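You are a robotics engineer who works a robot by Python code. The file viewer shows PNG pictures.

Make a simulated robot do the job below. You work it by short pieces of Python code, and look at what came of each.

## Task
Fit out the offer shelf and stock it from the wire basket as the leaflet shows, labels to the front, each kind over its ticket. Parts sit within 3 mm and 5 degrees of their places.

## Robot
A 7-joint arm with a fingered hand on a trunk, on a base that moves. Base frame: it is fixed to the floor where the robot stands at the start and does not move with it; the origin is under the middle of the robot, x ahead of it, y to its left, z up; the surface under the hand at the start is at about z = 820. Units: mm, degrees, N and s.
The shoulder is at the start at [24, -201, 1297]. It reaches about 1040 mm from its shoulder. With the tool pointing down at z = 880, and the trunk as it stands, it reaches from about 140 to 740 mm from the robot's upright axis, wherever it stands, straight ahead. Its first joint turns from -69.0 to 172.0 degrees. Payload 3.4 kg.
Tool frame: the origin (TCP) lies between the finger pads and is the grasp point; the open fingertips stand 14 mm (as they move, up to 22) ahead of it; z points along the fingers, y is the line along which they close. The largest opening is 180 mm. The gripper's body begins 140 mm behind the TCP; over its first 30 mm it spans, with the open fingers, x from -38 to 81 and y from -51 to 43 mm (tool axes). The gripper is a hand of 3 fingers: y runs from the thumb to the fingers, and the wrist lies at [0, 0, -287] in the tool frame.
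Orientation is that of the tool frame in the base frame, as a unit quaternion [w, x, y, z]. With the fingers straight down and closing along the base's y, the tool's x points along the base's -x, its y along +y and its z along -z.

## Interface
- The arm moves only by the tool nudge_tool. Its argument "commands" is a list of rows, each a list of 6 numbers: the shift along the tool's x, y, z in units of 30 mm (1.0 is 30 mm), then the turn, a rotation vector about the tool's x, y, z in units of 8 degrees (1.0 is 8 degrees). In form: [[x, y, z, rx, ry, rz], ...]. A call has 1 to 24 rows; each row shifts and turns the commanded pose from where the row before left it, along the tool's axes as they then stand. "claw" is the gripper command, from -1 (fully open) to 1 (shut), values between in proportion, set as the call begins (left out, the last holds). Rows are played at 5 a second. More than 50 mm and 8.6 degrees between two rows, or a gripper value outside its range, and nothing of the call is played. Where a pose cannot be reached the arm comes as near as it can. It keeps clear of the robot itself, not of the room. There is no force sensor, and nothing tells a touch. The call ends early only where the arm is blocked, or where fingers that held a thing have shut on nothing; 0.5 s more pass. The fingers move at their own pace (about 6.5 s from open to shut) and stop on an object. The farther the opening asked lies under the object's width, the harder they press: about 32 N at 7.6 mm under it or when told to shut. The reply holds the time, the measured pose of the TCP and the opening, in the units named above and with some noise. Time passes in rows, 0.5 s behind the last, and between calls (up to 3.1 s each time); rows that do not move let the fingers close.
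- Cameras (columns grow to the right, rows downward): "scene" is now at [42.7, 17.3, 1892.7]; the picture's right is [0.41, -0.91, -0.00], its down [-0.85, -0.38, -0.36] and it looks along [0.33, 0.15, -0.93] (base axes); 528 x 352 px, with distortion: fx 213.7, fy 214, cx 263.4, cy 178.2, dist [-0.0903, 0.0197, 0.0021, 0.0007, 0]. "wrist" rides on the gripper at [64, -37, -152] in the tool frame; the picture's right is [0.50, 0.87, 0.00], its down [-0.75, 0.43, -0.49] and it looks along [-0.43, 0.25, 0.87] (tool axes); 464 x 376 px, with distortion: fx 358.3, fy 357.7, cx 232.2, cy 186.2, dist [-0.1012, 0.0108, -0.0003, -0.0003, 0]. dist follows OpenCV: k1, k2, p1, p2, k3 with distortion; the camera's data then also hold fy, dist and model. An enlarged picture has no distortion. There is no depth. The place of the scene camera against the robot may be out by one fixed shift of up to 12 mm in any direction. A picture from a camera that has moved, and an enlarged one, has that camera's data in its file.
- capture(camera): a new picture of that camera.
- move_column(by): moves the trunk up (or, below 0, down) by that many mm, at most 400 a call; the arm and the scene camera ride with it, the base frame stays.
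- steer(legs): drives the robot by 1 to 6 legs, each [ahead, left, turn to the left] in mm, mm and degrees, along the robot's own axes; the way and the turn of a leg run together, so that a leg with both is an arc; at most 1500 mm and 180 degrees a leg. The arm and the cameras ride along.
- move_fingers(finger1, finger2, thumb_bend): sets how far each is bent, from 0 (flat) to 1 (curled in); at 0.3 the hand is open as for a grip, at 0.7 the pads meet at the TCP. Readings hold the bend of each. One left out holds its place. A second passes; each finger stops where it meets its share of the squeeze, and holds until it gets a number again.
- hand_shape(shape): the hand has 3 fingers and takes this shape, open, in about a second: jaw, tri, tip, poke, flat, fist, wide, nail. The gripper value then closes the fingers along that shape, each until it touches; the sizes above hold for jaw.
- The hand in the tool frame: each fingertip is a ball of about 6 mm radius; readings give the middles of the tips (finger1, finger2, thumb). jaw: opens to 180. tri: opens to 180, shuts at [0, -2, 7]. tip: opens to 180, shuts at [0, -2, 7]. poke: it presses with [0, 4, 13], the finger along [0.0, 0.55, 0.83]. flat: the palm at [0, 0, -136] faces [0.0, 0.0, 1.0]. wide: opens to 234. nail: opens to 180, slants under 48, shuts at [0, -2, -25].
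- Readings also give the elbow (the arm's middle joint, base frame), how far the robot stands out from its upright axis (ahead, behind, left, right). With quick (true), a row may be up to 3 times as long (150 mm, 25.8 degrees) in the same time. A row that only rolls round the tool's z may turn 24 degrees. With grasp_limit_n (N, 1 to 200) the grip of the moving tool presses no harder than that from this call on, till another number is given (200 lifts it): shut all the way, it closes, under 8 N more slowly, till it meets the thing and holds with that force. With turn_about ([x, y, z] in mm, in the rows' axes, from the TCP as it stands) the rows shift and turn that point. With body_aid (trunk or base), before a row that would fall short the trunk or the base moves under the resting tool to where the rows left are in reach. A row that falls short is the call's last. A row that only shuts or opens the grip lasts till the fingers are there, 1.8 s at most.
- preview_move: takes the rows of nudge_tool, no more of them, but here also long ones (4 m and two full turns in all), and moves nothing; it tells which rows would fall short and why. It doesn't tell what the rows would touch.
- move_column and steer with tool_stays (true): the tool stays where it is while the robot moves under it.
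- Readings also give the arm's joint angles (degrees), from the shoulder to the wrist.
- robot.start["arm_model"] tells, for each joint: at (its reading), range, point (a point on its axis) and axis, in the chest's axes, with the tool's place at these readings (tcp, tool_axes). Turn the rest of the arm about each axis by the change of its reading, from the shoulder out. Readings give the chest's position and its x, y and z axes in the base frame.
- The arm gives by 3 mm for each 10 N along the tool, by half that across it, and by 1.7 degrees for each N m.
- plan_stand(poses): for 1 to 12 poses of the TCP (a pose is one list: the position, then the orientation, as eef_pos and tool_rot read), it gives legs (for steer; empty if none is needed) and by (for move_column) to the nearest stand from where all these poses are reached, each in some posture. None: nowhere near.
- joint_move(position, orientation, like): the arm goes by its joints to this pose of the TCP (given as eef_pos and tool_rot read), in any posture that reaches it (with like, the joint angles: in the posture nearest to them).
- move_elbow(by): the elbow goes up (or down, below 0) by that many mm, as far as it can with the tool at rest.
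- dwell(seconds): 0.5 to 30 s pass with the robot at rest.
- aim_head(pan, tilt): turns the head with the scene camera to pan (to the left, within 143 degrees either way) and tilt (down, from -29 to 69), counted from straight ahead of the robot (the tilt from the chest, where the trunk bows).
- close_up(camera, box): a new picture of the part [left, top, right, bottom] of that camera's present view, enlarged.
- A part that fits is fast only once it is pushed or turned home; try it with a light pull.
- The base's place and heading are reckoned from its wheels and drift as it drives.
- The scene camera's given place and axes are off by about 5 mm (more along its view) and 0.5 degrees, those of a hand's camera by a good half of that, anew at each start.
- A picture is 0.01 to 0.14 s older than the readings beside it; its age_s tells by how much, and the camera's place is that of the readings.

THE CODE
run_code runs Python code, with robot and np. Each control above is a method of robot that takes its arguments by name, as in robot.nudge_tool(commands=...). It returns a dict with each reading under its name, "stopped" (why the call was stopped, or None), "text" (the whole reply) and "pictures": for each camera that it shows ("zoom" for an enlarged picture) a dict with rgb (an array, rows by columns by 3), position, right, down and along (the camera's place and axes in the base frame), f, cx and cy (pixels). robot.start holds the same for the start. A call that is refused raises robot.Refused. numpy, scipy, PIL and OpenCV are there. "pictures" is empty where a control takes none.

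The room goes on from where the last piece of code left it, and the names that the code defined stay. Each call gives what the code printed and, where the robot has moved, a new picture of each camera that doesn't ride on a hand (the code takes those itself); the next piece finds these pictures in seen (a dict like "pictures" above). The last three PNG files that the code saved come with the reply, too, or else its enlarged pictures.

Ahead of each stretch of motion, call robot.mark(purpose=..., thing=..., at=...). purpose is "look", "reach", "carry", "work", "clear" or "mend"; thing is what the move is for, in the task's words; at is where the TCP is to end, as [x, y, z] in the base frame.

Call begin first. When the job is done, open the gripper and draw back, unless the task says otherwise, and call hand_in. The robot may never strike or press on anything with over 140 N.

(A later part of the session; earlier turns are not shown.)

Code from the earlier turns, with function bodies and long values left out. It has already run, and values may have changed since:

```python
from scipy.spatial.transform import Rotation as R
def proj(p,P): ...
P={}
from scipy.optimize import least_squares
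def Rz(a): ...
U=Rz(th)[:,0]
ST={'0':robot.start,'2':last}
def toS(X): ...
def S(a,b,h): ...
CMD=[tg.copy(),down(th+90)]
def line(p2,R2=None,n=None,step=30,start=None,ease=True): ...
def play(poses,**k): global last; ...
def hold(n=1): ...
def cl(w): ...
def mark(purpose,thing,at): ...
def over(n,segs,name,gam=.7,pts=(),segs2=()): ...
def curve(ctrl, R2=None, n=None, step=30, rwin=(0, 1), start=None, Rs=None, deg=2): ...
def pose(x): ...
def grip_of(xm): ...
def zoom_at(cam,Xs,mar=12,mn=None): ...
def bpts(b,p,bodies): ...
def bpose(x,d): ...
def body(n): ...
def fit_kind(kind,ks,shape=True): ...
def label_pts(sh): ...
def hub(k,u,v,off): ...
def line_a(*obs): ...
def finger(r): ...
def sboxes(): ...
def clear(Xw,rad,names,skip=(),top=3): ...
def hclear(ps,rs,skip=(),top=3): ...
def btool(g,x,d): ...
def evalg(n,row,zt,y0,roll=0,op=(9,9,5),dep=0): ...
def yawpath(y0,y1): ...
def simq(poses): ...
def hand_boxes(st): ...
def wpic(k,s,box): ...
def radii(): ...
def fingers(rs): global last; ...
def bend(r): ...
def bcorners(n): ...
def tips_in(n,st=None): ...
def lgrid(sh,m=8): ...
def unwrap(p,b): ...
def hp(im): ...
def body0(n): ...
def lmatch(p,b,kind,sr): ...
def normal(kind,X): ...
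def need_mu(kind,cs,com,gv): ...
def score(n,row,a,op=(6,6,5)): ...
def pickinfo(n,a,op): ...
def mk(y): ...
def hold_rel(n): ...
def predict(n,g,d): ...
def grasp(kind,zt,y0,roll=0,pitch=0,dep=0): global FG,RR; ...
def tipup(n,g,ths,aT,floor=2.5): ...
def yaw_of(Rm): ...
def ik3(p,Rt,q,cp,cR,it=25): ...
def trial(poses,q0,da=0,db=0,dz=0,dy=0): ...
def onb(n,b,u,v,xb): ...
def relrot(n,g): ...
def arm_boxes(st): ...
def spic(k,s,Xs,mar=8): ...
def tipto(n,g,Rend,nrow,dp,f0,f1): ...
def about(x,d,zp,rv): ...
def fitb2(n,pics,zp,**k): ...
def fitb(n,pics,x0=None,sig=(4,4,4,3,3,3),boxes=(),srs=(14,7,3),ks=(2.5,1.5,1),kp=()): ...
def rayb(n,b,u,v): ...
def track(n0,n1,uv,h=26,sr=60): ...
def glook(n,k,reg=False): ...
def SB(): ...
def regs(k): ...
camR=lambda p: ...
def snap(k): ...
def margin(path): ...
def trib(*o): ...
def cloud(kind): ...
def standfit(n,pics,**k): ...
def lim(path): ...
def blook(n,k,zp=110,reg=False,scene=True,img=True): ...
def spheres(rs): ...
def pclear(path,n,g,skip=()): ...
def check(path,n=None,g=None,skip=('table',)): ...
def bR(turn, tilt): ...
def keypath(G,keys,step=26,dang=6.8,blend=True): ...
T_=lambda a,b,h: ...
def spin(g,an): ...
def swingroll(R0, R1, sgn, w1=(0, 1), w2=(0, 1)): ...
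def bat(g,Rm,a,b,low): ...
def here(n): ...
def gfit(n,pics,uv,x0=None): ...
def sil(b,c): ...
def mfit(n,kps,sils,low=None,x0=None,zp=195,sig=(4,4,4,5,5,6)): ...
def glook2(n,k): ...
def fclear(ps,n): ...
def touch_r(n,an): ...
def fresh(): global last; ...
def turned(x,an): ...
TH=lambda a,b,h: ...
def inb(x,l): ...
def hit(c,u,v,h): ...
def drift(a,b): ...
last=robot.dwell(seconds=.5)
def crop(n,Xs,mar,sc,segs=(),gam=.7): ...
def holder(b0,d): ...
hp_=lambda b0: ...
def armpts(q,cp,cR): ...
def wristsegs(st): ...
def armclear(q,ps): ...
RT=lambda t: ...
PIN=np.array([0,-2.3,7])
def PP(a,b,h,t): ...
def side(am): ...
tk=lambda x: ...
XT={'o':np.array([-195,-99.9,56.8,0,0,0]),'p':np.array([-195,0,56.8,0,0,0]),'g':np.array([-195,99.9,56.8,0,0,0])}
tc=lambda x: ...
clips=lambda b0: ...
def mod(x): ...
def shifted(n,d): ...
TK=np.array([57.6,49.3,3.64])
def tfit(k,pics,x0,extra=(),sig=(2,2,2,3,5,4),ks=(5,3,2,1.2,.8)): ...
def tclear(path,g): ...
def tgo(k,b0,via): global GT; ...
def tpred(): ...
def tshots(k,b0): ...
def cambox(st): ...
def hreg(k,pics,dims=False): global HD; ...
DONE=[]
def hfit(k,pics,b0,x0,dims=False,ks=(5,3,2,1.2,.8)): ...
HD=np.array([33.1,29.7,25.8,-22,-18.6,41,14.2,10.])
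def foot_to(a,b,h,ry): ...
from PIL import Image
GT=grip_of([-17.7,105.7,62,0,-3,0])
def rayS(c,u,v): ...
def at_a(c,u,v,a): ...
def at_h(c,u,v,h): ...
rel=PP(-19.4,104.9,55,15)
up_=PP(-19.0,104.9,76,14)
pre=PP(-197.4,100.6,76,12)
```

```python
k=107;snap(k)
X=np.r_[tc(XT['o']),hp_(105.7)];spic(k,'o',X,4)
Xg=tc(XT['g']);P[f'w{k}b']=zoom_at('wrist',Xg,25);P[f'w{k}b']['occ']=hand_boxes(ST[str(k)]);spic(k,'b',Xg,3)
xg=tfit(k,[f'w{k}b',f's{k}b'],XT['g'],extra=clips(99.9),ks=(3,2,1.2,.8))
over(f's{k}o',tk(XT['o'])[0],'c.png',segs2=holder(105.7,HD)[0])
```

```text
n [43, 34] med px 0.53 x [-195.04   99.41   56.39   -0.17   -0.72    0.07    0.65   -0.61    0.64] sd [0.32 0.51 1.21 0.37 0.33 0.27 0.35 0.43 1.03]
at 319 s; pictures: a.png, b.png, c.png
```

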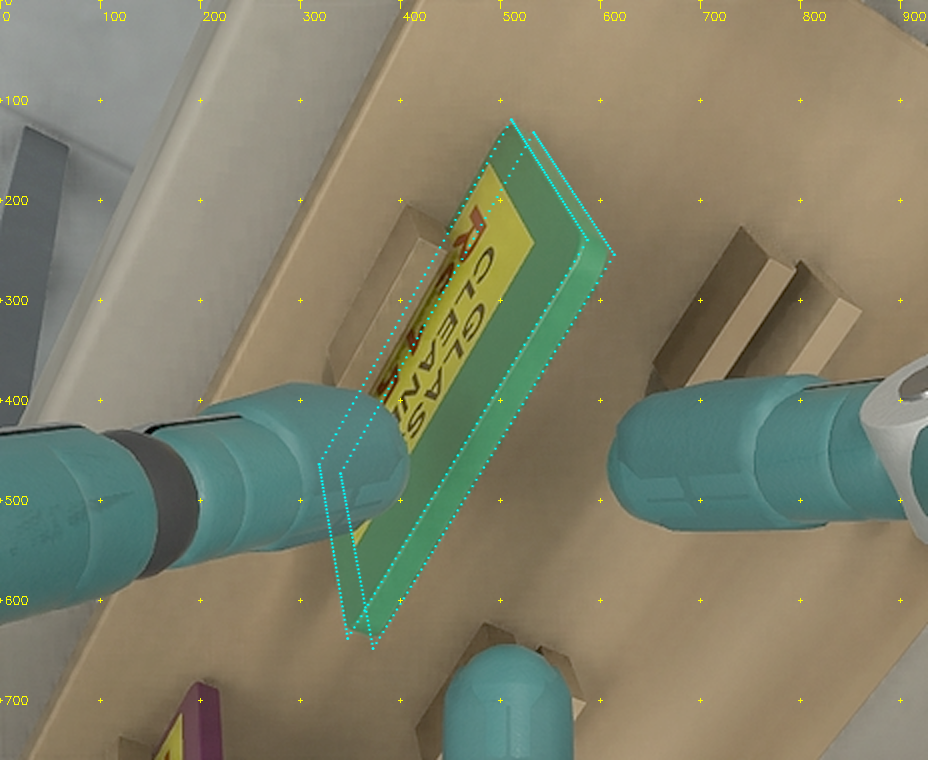

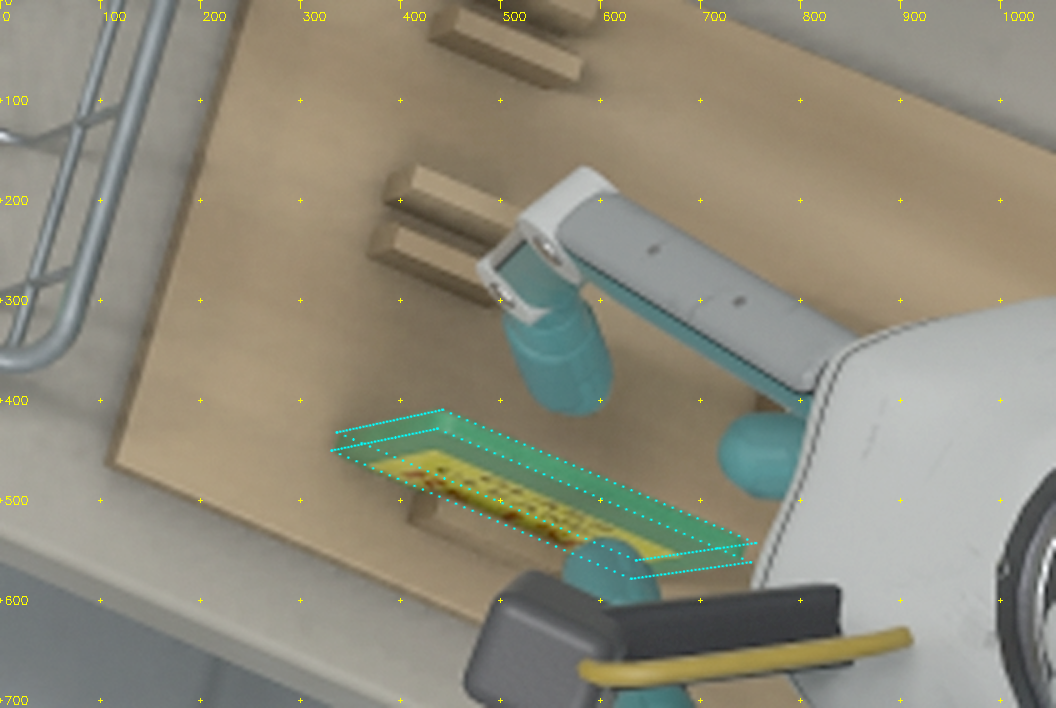

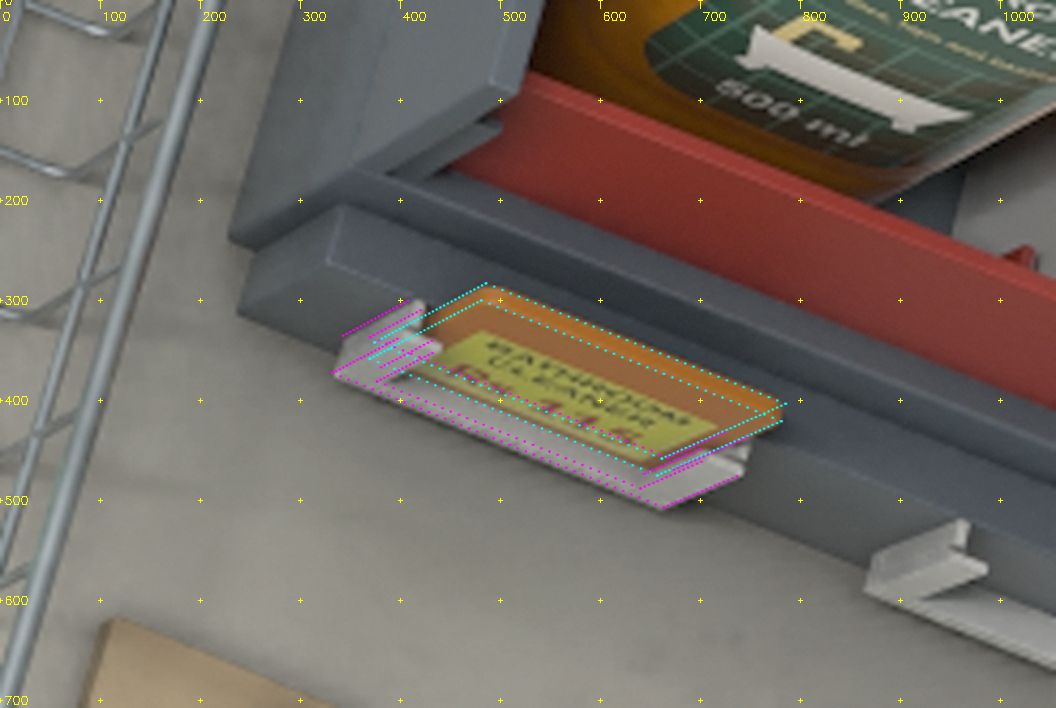

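```python
def tpick(name,a,b):
    pk=PP(a,b,48.7,12);mark('reach',name,pk[0])
    play(line(*pk,n=3),claw=cl(22));play(hold(1),claw=1,grasp_limit_n=14)
    return 1.5<last['width']<5
def tcarry(name,kk,b0,bs):
    global GT
    GT=grip_of(XT[kk]+[-2,1,0,0,0,0]);mark('carry',name,PP(-19,b0,55,13.5)[0])
    up_=(CMD[0]+[0,0,7],CMD[1].copy());tg=PP(-22.8,b0-.6,85.5,9)
    path=[up_]+curve([CMD[0]+[0,0,40],PP(-110,(b0+bs)/2,104,10)[0],tg[0]+[0,0,16]-U*6,tg[0]],tg[1],step=26,start=up_)
    qs=simq(path);print(tclear(path,GT),min(armclear(q,p) for q,p in zip(qs,path)));print([toS(p[0]+p[1]@PIN).round(0) for p in path])
    if check(path):play(path)
    GT=grip_of([-21.3,b0,94.6,0,-5.3,0])
XT['g']=xg[:6].copy()
if tpick('green ticket',-197.1,101):
    tcarry('green ticket','g',0,100)
    k=108;pics=tshots(k,0);x=hfit(k,pics,0,tpred(),ks=(2.5,1.5,1,.7))
```

```text
t 319.8 stopped None pos [ 468.3 -179.2  877.6] S [-195.67   99.7    56.35] err [ 0.76 -1.23  0.32] rot err [-0.05  0.21  0.24] w 21.8 bend [0.65, 0.65, 0.65] tips [[14.4, 7.8, 7.4], [-15.1, 8.0, 7.2], [0.2, -17.0, 6.6]] q [49.7, 88.9, -106.6, 128.9, 31.0, -44.4, 66.5]
t 321.6 stopped None pos [ 468.9 -179.7  877. ] S [-195.12   99.14   55.75] err [ 1.36 -1.73 -0.28] rot err [-0.05  0.21  0.24] w 4.9 bend [0.7, 0.7, 0.68] tips [[4.2, 2.5, 6.3], [-3.8, 3.1, 7.2], [0.0, -7.3, 6.9]] q [49.6, 88.8, -106.7, 128.9, 30.8, -44.5, 66.7]
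(9.3, 'bar') (50.3, 'g6', 'wrist')
[array([-197.,  101.,   56.]), array([-194.,   99.,   72.]), array([-180.,   91.,   87.]), array([-157.,   77.,   96.]), array([-130.,   62.,  100.]), array([-103.,   46.,  102.]), array([-77.,  30., 103.]), array([-53.,  15., 102.]), array([-34.,   4.,  96.]), array([-23.,  -1.,  86.])]
rows 10 lim (np.float64(31.7), np.float64(0.5)) preview True joints (np.float64(0.0), array([110.,  55.,  41.,  13.,  92.,  60., 106.])) (8.4, 'rail', 'f22')
t 324.9 stopped None pos [ 652.5 -263.5  912.3] S [-20.47  -2.    91.05] err [ 1.28 -1.28 -1.72] rot err [ 0.21 -0.09  0.16] w 4.8 bend [0.7, 0.7, 0.68] tips [[4.2, 2.5, 6.3], [-3.8, 3.1, 7.2], [0.0, -7.3, 6.9]] q [67.2, 76.3, -99.0, 100.8, 72.0, -52.6, 30.7]
  n [163, 188, 394] med px 0.93 x [ 0.39  2.23 -1.83 -0.23 -0.59  0.08  0.43  0.31 -0.42] sd [0.66 0.49 0.43 0.14 0.16 0.06 0.23 0.29 0.52]
  n [109, 76] med px 0.51 x [-22.05   0.22  94.43   0.23  -3.25   0.53] sd [0.16 0.14 0.43 0.19 0.11 0.12]
bottom corners [array([-19.5,  29.2,  45.3]), array([-19. , -28.4,  45.1])] want a -16.05 b 28.8 -28.8
at 325 s; pictures: scene, a.png, b.png
```

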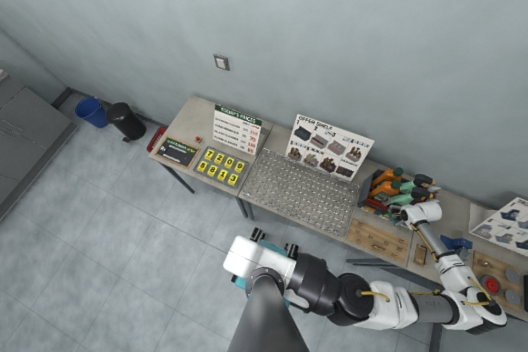

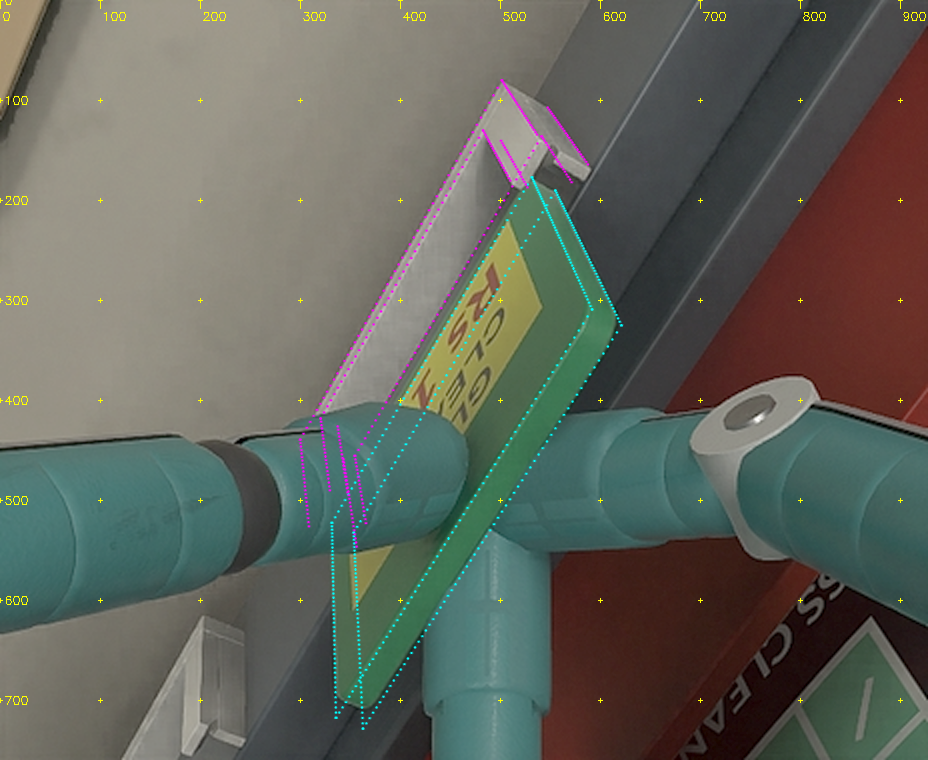

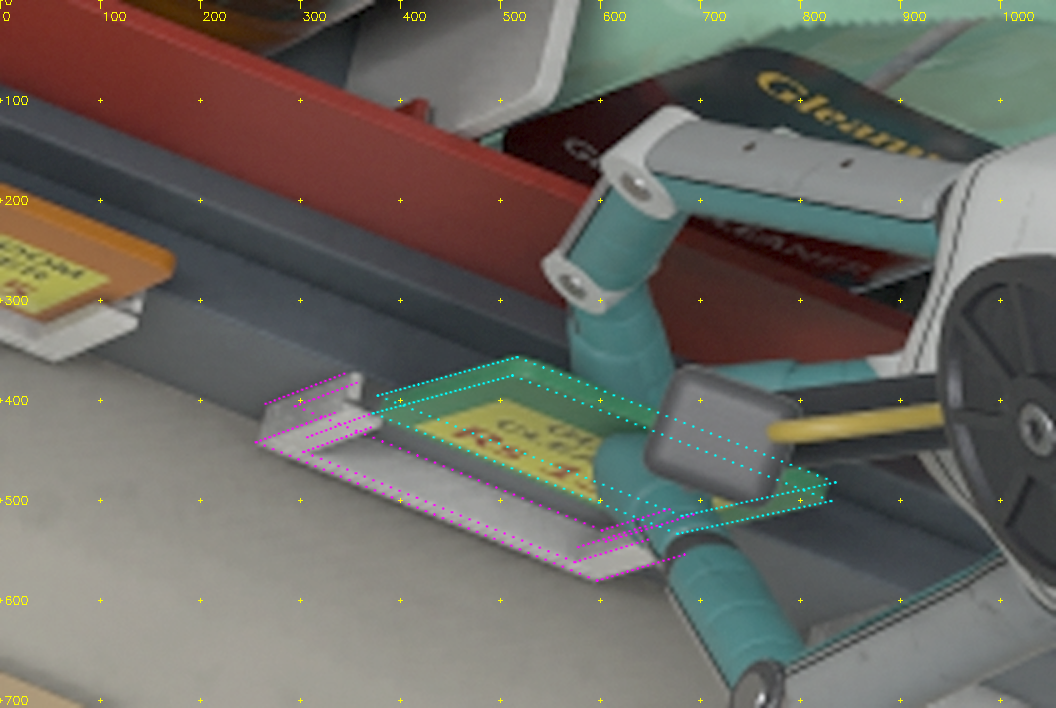

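```python
HD[6]=9.41
x2=hfit(k,pics,0,x,ks=(2,1.5,1,.7))
cs=hreg(k,pics);over(cs[2],[e for b0 in(105.7,0,-105.7) for e in holder(b0,HD)[0]],'c.png',segs2=tk(x2)[0])
```

```text
n [170, 199, 411] med px 0.87 x [ 0.56  2.01 -1.97 -0.17 -0.55  0.05  0.64  0.14 -0.61] sd [0.6  0.47 0.42 0.13 0.14 0.05 0.24 0.29 0.57]
  n [109, 75] med px 0.51 x [-21.92   0.08  93.96   0.3   -3.2    0.42] sd [0.16 0.14 0.45 0.2  0.12 0.12]
bottom corners [array([-19.4,  29.1,  44.9]), array([-18.9, -28.4,  44.6])] want a -16.05 b 28.8 -28.8
  n [170, 199, 411] med px 0.87 x [ 0.56  2.01 -1.97 -0.17 -0.55  0.05  0.64  0.14 -0.61] sd [0.6  0.47 0.42 0.13 0.14 0.05 0.24 0.29 0.57]
at 325 s; pictures: a.png, b.png, c.png
```

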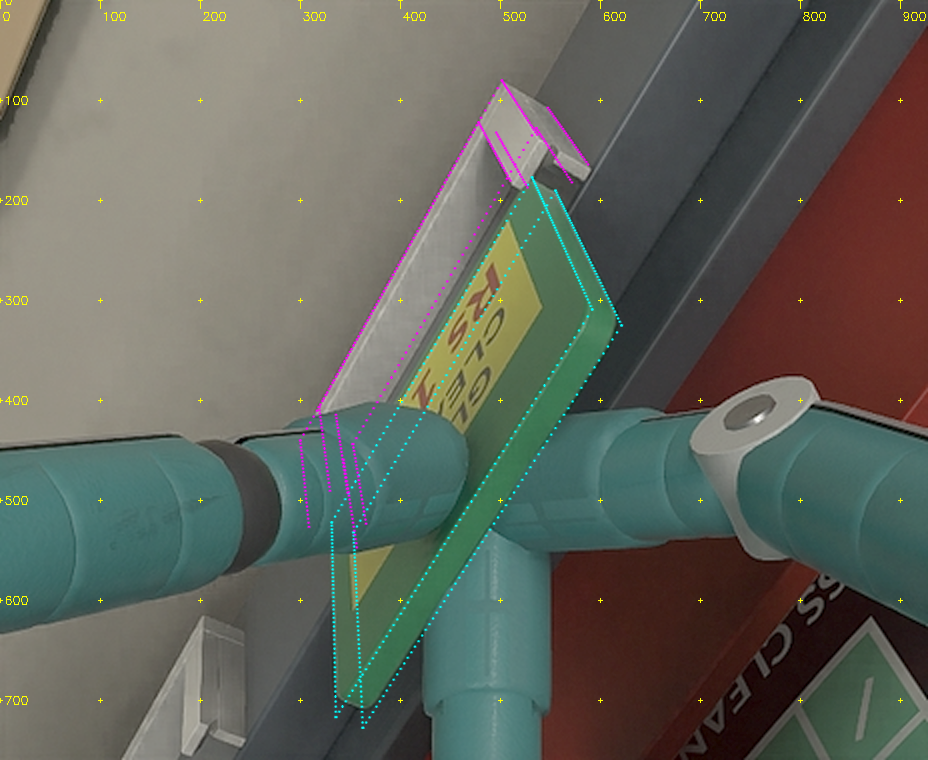

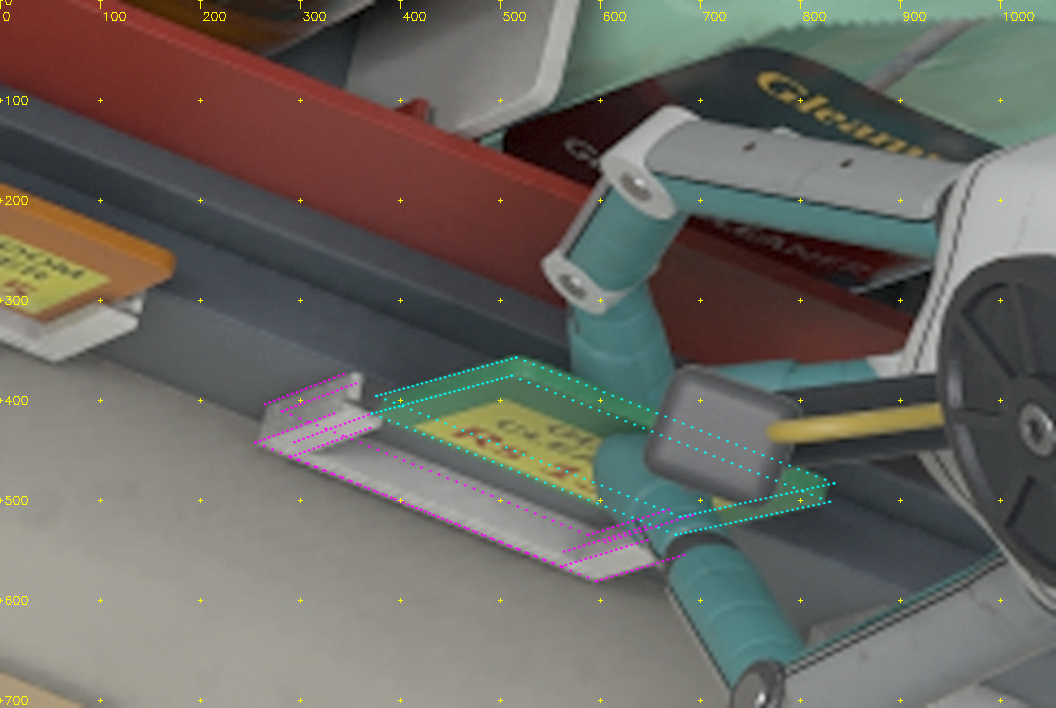

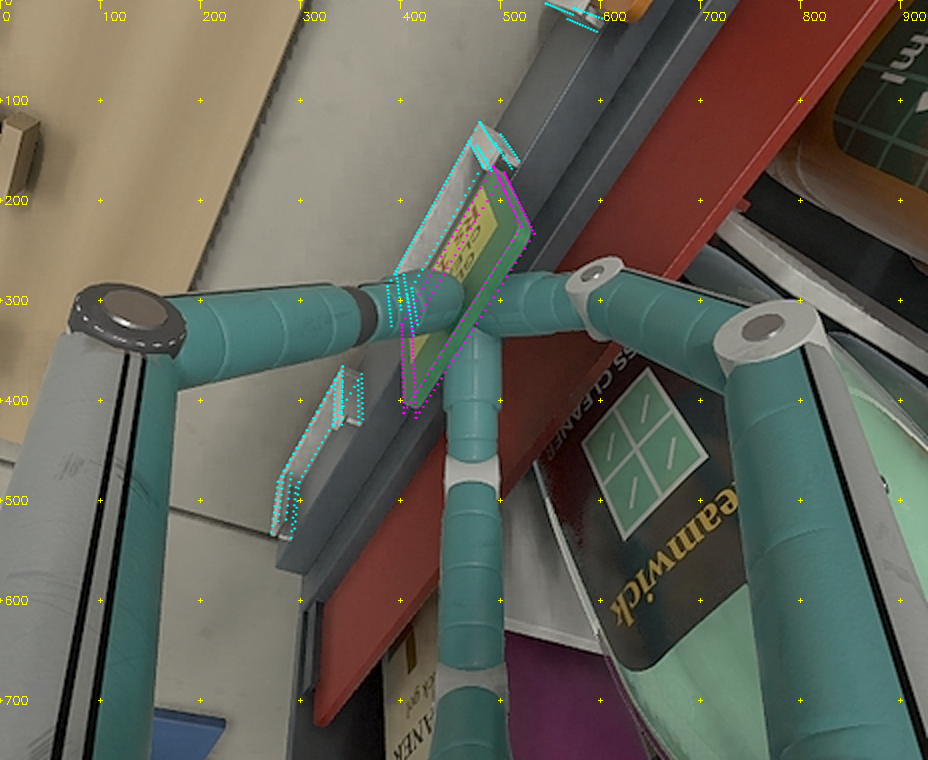

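```python
x=(x+x2)/2;XT['g']=x;GT=grip_of(x)
p1_=foot_to(-16.7,-.2,42.8,-4);p2_=foot_to(-16.4,-.2,33,-4)
path=line(*p1_,n=1)+line(*p2_,n=3,start=p1_)
print([toS(p[0]+p[1]@PIN).round(1) for p in path])
if check(path):play(path)
k=109;pics=tshots(k,0);x=hfit(k,pics,0,tpred(),ks=(2,1.5,1,.7));print(tpred())
```

```text
[array([-20.8,  -1. ,  83.3]), array([-20.8,  -1. ,  80.4]), array([-20.6,  -1. ,  76.4]), array([-20.5,  -1. ,  73.5])]
rows 4 lim (np.float64(4.0), np.float64(0.9)) preview True joints (np.float64(0.0), array([104.,  71.,  48.,  44.,  93.,  63., 140.])) (4.6, 'rail', 'f21')
t 326.1 stopped None pos [ 656.5 -261.2  908.1] S [-16.27  -0.1   86.85] err [3.1  1.17 6.08] rot err [ 0.14 -0.44  0.22] w 6.4 bend [0.7, 0.7, 0.68] tips [[4.6, 5.0, 7.0], [-2.5, 4.3, 7.7], [0.2, -4.7, 4.2]] q [66.3, 75.7, -99.0, 99.9, 70.8, -51.0, 31.8]
  n [122, 195, 341] med px 1.02 x [ 1.19  0.41 -3.16  0.05 -0.55 -0.12  0.7   0.09 -0.57] sd [0.74 0.43 0.45 0.12 0.17 0.06 0.23 0.27 0.55]
  n [87, 43] med px 0.59 x [-19.76   2.02  80.46  -5.05  -6.12  -1.8 ] sd [0.41 0.21 0.89 0.22 0.19 0.43]
bottom corners [array([-13.5,  26.3,  29.1]), array([-15.6, -31.1,  34.1])] want a -16.05 b 28.8 -28.8
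[-19.84  -0.2   82.18   0.    -4.     0.  ]
at 326 s; pictures: scene, a.png, b.png
```

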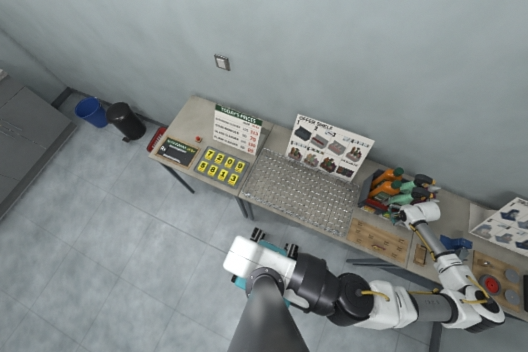

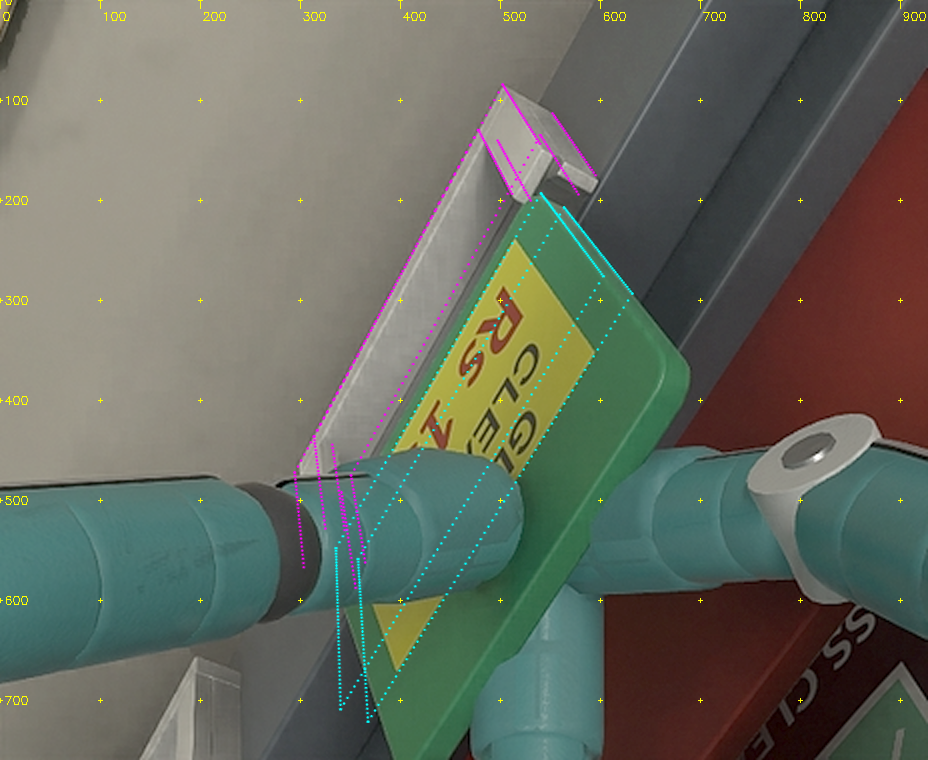

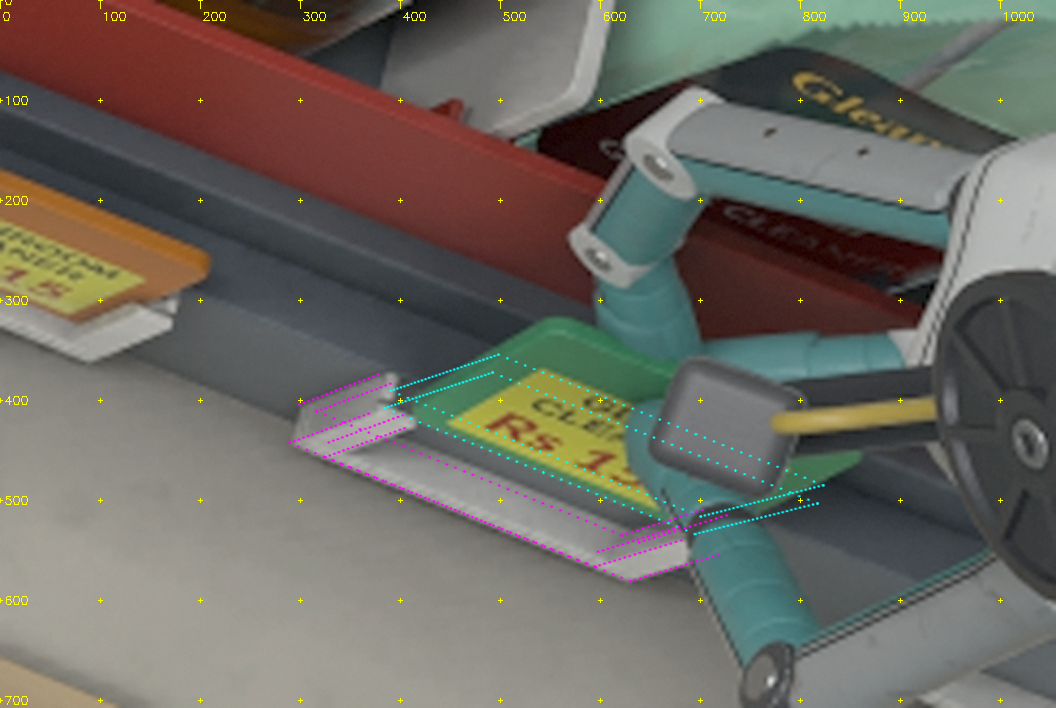

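```python
GT=grip_of([-16,0,90,0,2,0]);x=hfit(k,pics,0,tpred(),ks=(3,2,1.5,1,.7))
z1=zoom_at('wrist',np.array([S(-22,20,25),S(-13,34,50),S(-22,34,25),S(-13,20,50)]),10)
z2=zoom_at('wrist',np.array([S(-22,-20,25),S(-13,-34,50),S(-22,-34,25),S(-13,-20,50)]),10)
Image.fromarray(np.hstack([z1['rgb'],z2['rgb']])).save('c.png')
```

```text
n [122, 197, 324] med px 1.04 x [ 1.1   0.39 -3.39  0.06 -0.6  -0.15  0.71  0.12 -0.59] sd [0.75 0.44 0.45 0.12 0.18 0.06 0.24 0.28 0.56]
  n [88, 49] med px 0.52 x [-11.33  -0.36  94.26   0.9    9.08  -0.  ] sd [0.19 0.17 0.38 0.26 0.21 0.2 ]
bottom corners [array([-19.1,  29.2,  46. ]), array([-19.1, -28.4,  45.1])] want a -16.05 b 28.8 -28.8
at 326 s; pictures: a.png, b.png, c.png
```

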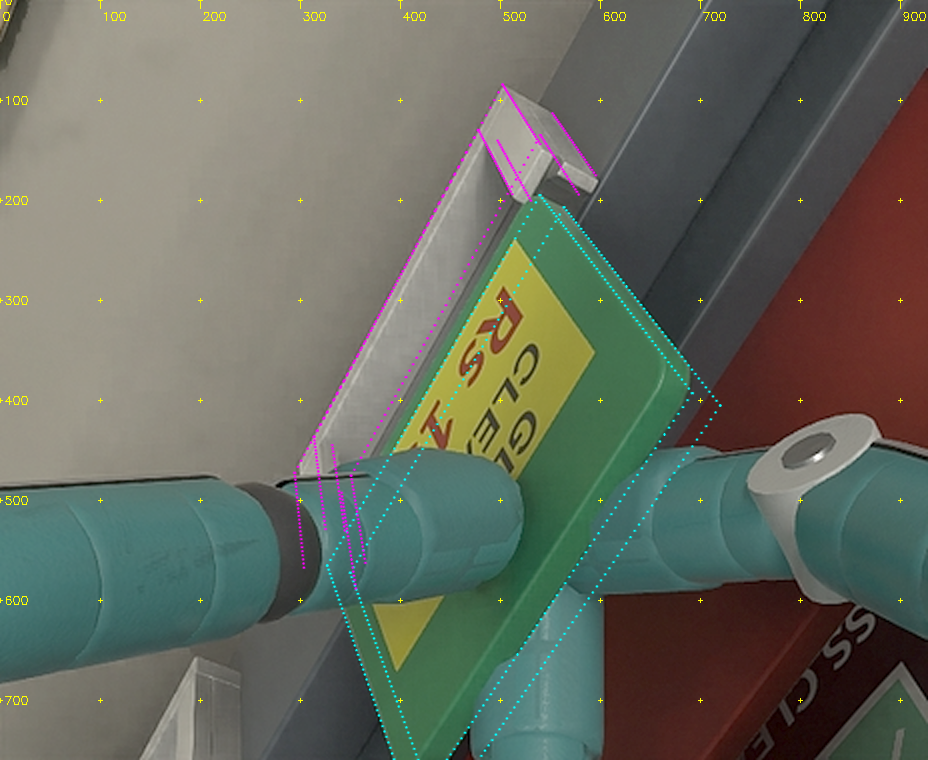

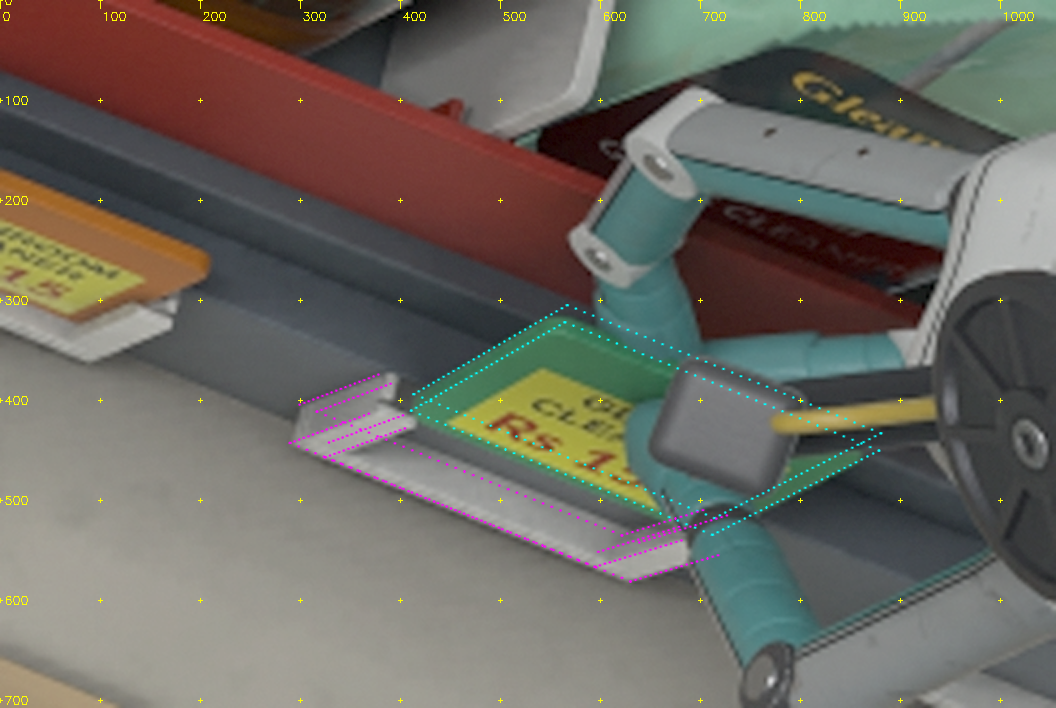

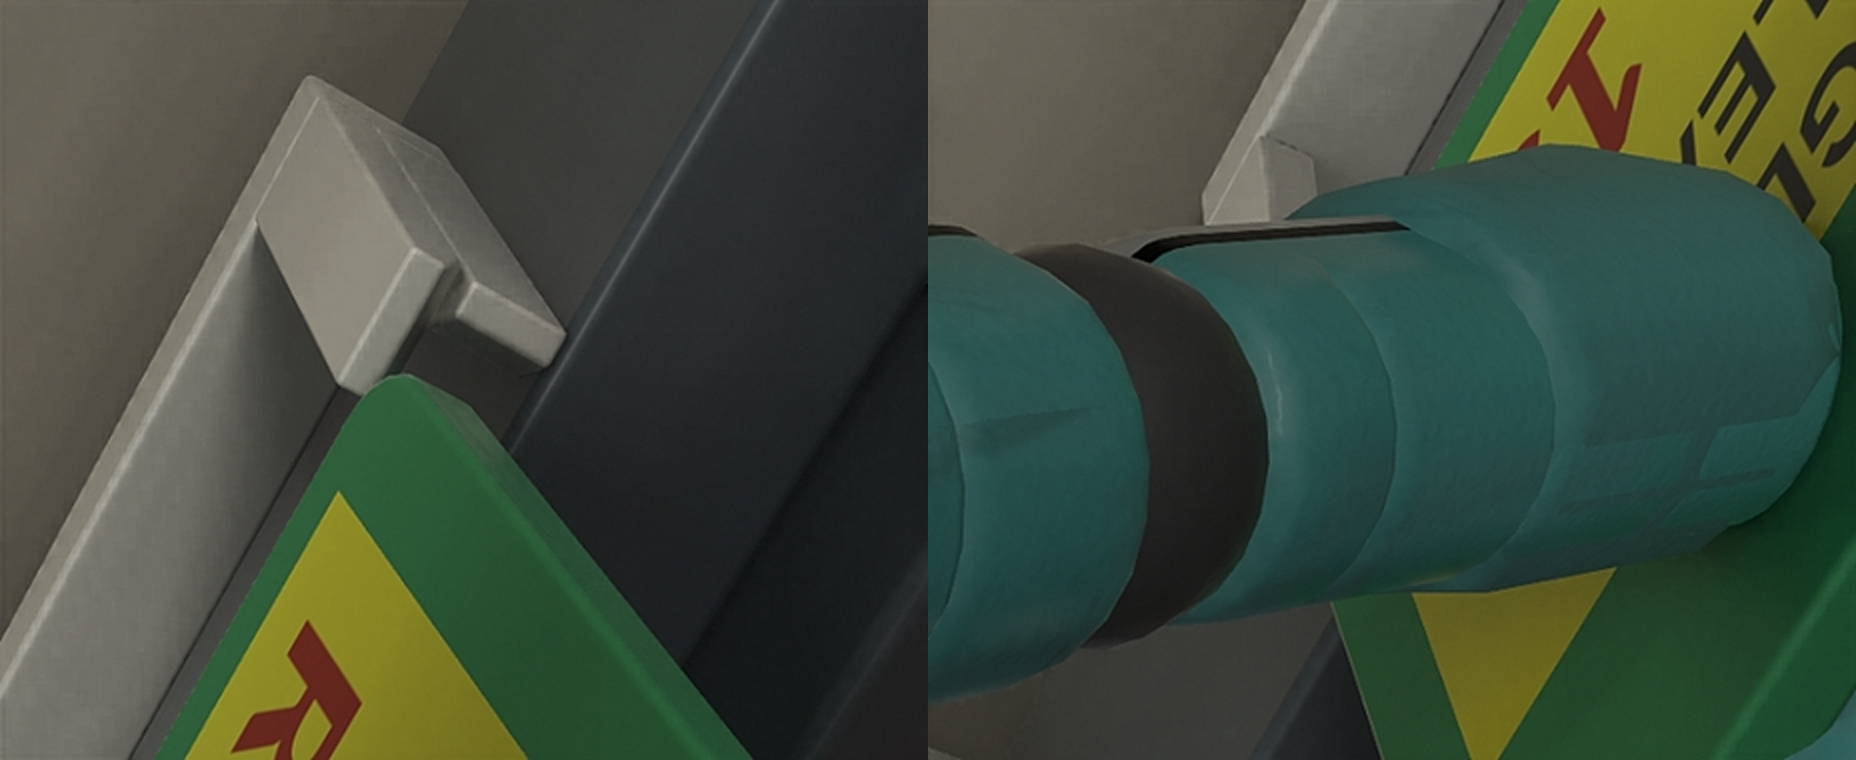

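```python
tg=PP(-20.6,-1,86,9.8);mark('mend','green ticket',PP(-19,-1,55,13.5)[0])
path=line(*tg,n=3)
if check(path):play(path)
k=110;GT=grip_of([-19,0,95,0,-2,0]);pics=tshots(k,0);x=hfit(k,pics,0,tpred(),ks=(3,2,1.5,1,.7));print(tpred())
```

```text
rows 3 lim (np.float64(5.1), np.float64(0.2)) preview True joints (np.float64(0.0), array([104.,  71.,  48.,  45.,  92.,  63., 141.])) (3.0, 'rail', 'f11')
t 327.2 stopped None pos [ 653.8 -262.1  913.6] S [-19.04  -0.73  92.35] err [ 0.45  0.31 -0.94] rot err [ 0.16 -0.1   0.25] w 5.4 bend [0.7, 0.7, 0.68] tips [[4.2, 4.3, 7.1], [-3.4, 4.5, 7.4], [-0.3, -7.7, 5.4]] q [66.6, 76.5, -98.5, 101.1, 71.2, -52.1, 31.2]
  n [111, 197, 214] med px 0.94 x [-7.38 -0.64 -0.02  0.04 -2.47 -0.12  0.58  0.11 -0.59] sd [0.88 0.56 0.43 0.13 0.19 0.07 0.24 0.28 0.56]
  n [49, 52] med px 0.41 x [-15.44  -3.49  94.13   2.04   0.99  -0.46] sd [0.27 0.23 0.46 0.36 0.38 0.27]
bottom corners [array([-16. ,  27.1,  45.9]), array([-16.5, -30.5,  43.8])] want a -16.05 b 28.8 -28.8
[-19.   0.  95.   0.  -2.  -0.]
at 327 s; pictures: scene, a.png, b.png
```

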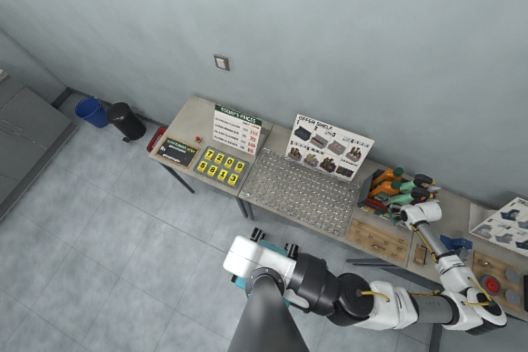

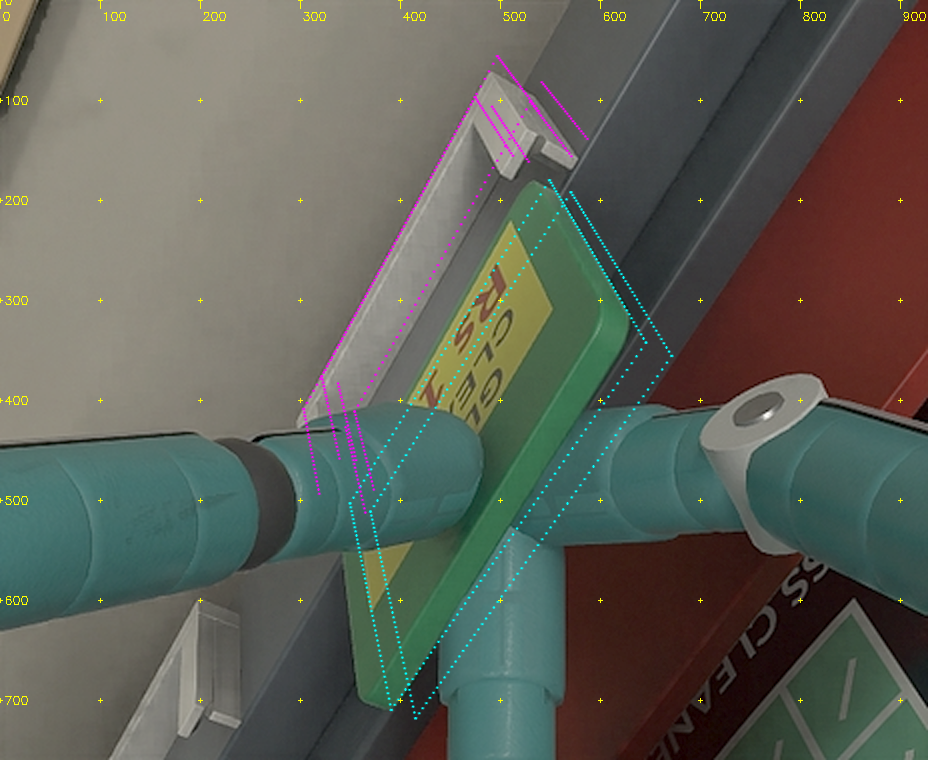

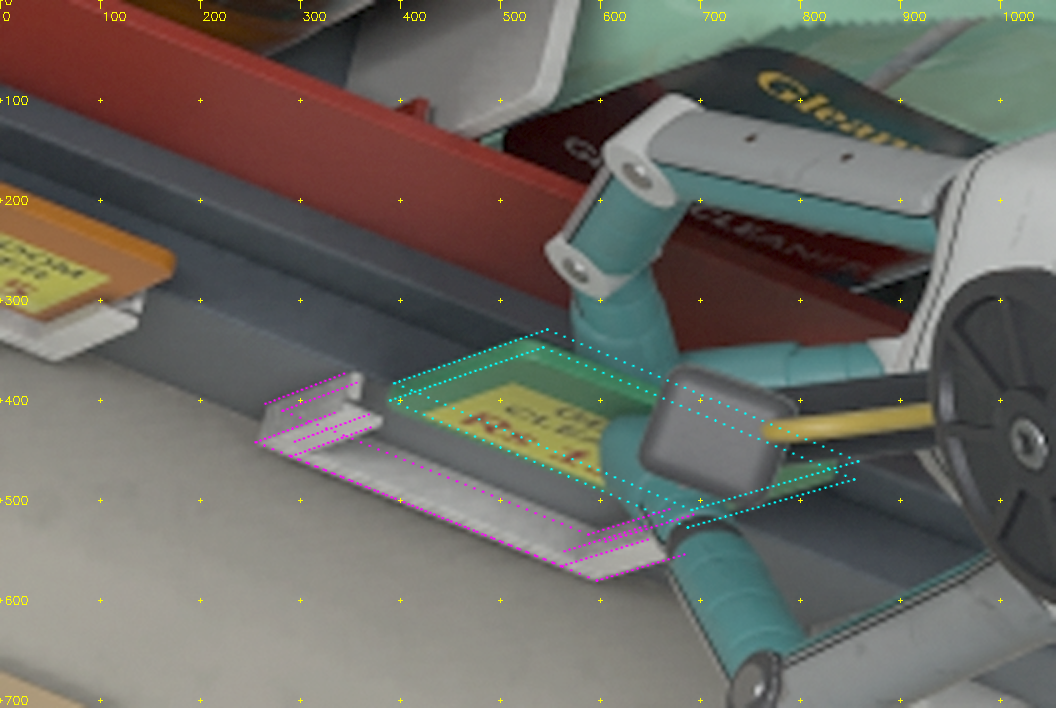

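```python
for nm,(b1,b2) in dict(c=(20,34),d=(-20,-34),e=(-72,-86),f=(-125,-140)).items():
    P[f'w110{nm}']=zoom_at('wrist',np.array([S(-22,b1,20),S(-13,b2,50),S(-22,b2,20),S(-13,b1,50)]),10);P[f'w110{nm}']['occ']=hand_boxes(ST['110'])
for nm,f in zip('cde',('a.png','b.png','c.png')):over(f'w110{nm}',[e for b0 in(0,-105.7) for e in holder(b0,HD)[0]],f)
```

```text
at 327 s; pictures: a.png, b.png, c.png
```

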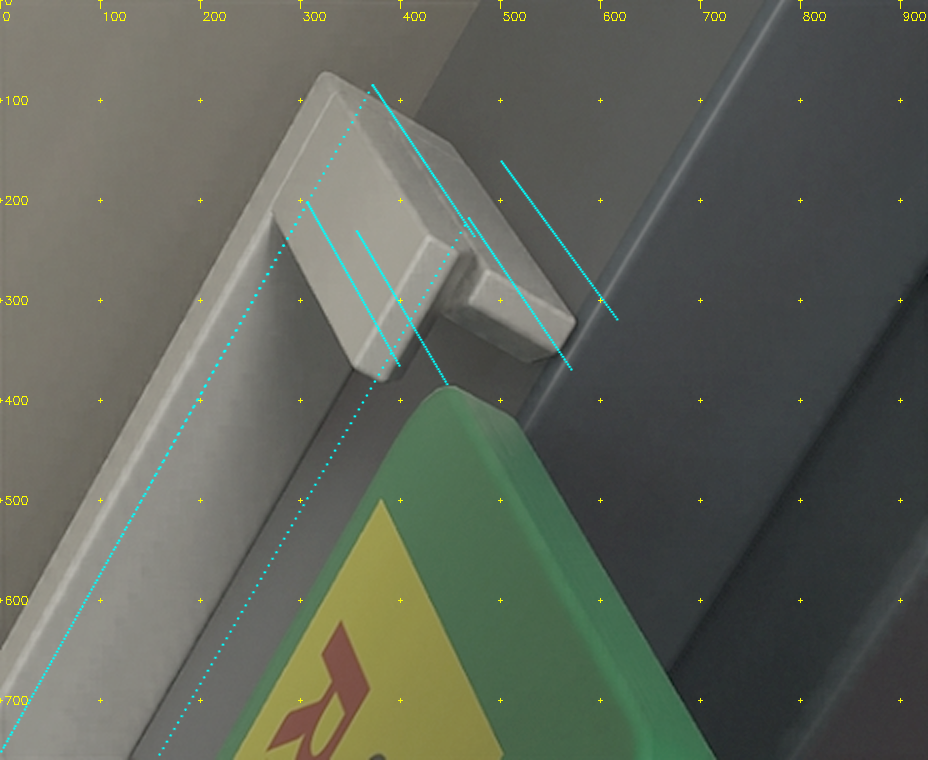

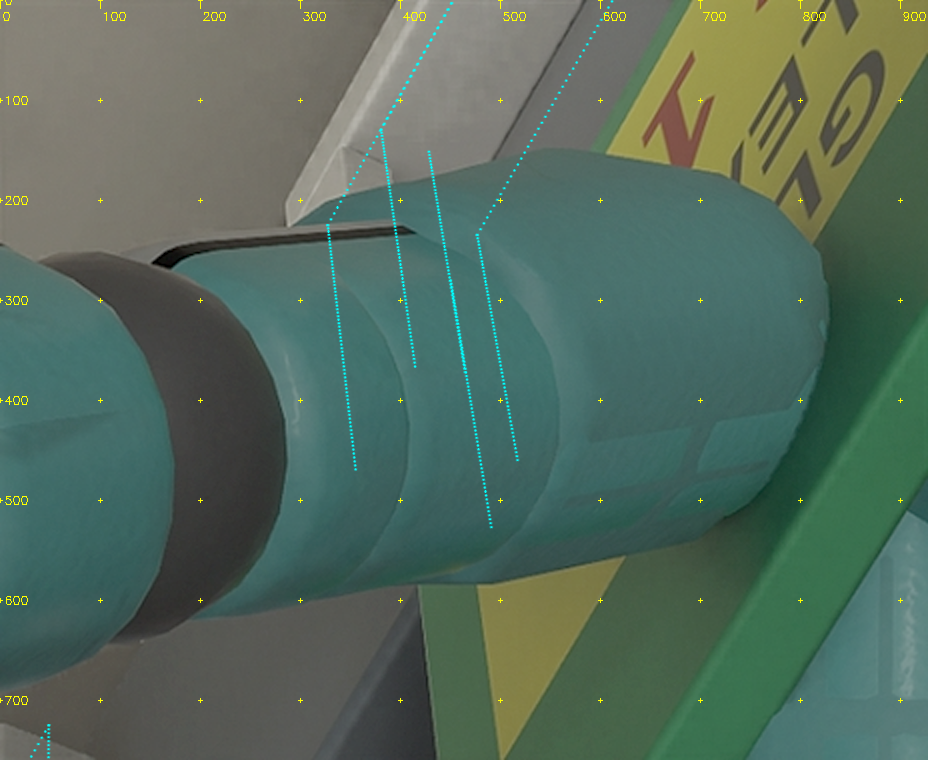

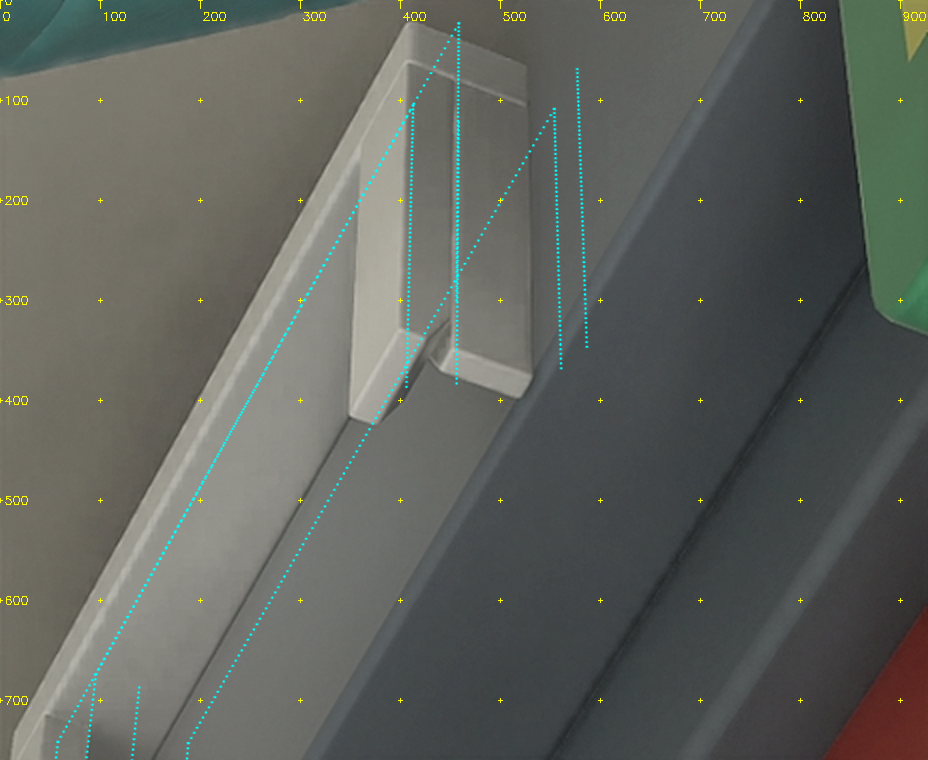

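```python
def regcam(n,y):
    c=shifted(n,y[:3]);Q=R.from_rotvec(np.radians(y[3:6])).as_matrix()
    for a in('right','down','along'):c[a]=Q@c[a]
    return c
af=-21.77
obs=[('c',(af,33.29,9.4),(324,68)),('c',(af,33.29,14.1),(336,90)),('c',(af,26.36,14.1),(273,213)),('c',(af,33.29,41.2),(428,236)),('c',(af,26.36,41.2),(353,368)),('c',(-13.5,33.29,41.2),(578,321)),
('d',(af,-33.29,9.4),(286,205)),('d',(af,-26.36,14.1),(342,146)),
('e',(af,-72.41,9.4),(409,22)),('e',(af,-72.41,14.1),(408,61)),('e',(-13.5,-72.41,14.1),(527,104)),('e',(af,-72.41,41.2),(401,327)),('e',(af,-79.34,41.2),(349,414)),('e',(-13.5,-72.41,41.2),(533,374)),('e',(af,-132.06,14.1),(46,713)),('e',(af,-139,9.4),(14,733))]
f=lambda y:np.r_[np.concatenate([proj(regcam('w110'+n,y),S(*X))[0]-uv for n,X,uv in obs])/2,(y[3:]-[.08,-.25,.12])/.15]
s_=least_squares(f,np.zeros(6));y110=s_.x;print(y110,(2*s_.fun[:-3]).round(0).reshape(-1,2).tolist())
def onplate(c,uv,x):
    Rm,p=pose(np.array(x[:6]));d=c['along']+c['right']*(uv[0]-c['cx'])/c['f']+c['down']*(uv[1]-c['cy'])/c['f'];o=Rm.T@(c['position']-p);d=Rm.T@d;return (o+d*(-TK[2]/2-o[0])/d[0]).round(2)
c=shifted('w107b',xg[6:]);print([onplate(c,uv,xg) for uv in[(490,163),(534,243),(356,545)]])
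c=regcam('w108b',[0.56,2.01,-1.97,-0.17,-0.55,0.05]);print([onplate(c,uv,x2) for uv in[(508,219),(543,306),(354,609)]])
c=regcam('w104b',[2.18,0.48,-0.9,0.06,-0.27,0.15]);print([onplate(c,uv,[-20.08,104.62,83.64,0.9,-4.91,-0.13]) for uv in[(508,232),(530,316),(345,620)]])
```

```text
[ 2.71  2.01 -2.5  -0.46 -0.18 -0.01] [[2.0, -2.0], [4.0, -1.0], [-1.0, -3.0], [2.0, -0.0], [0.0, 0.0], [-2.0, -0.0], [-8.0, 12.0], [-6.0, 9.0], [1.0, -5.0], [1.0, -2.0], [4.0, 1.0], [1.0, -4.0], [3.0, -4.0], [2.0, -4.0], [-2.0, 2.0], [-2.0, 4.0]]
[array([ -1.82,  22.64, -47.78]), array([ -1.82,  22.66, -14.92]), array([ -1.82, -23.39, -15.28])]
[array([ -1.82,  22.57, -48.99]), array([ -1.82,  22.92, -15.1 ]), array([ -1.82, -23.23, -16.52])]
[array([ -1.82,  22.46, -47.83]), array([ -1.82,  22.55, -15.67]), array([ -1.82, -23.05, -15.01])]
at 327 s; pictures: none, as the robot has not moved
```

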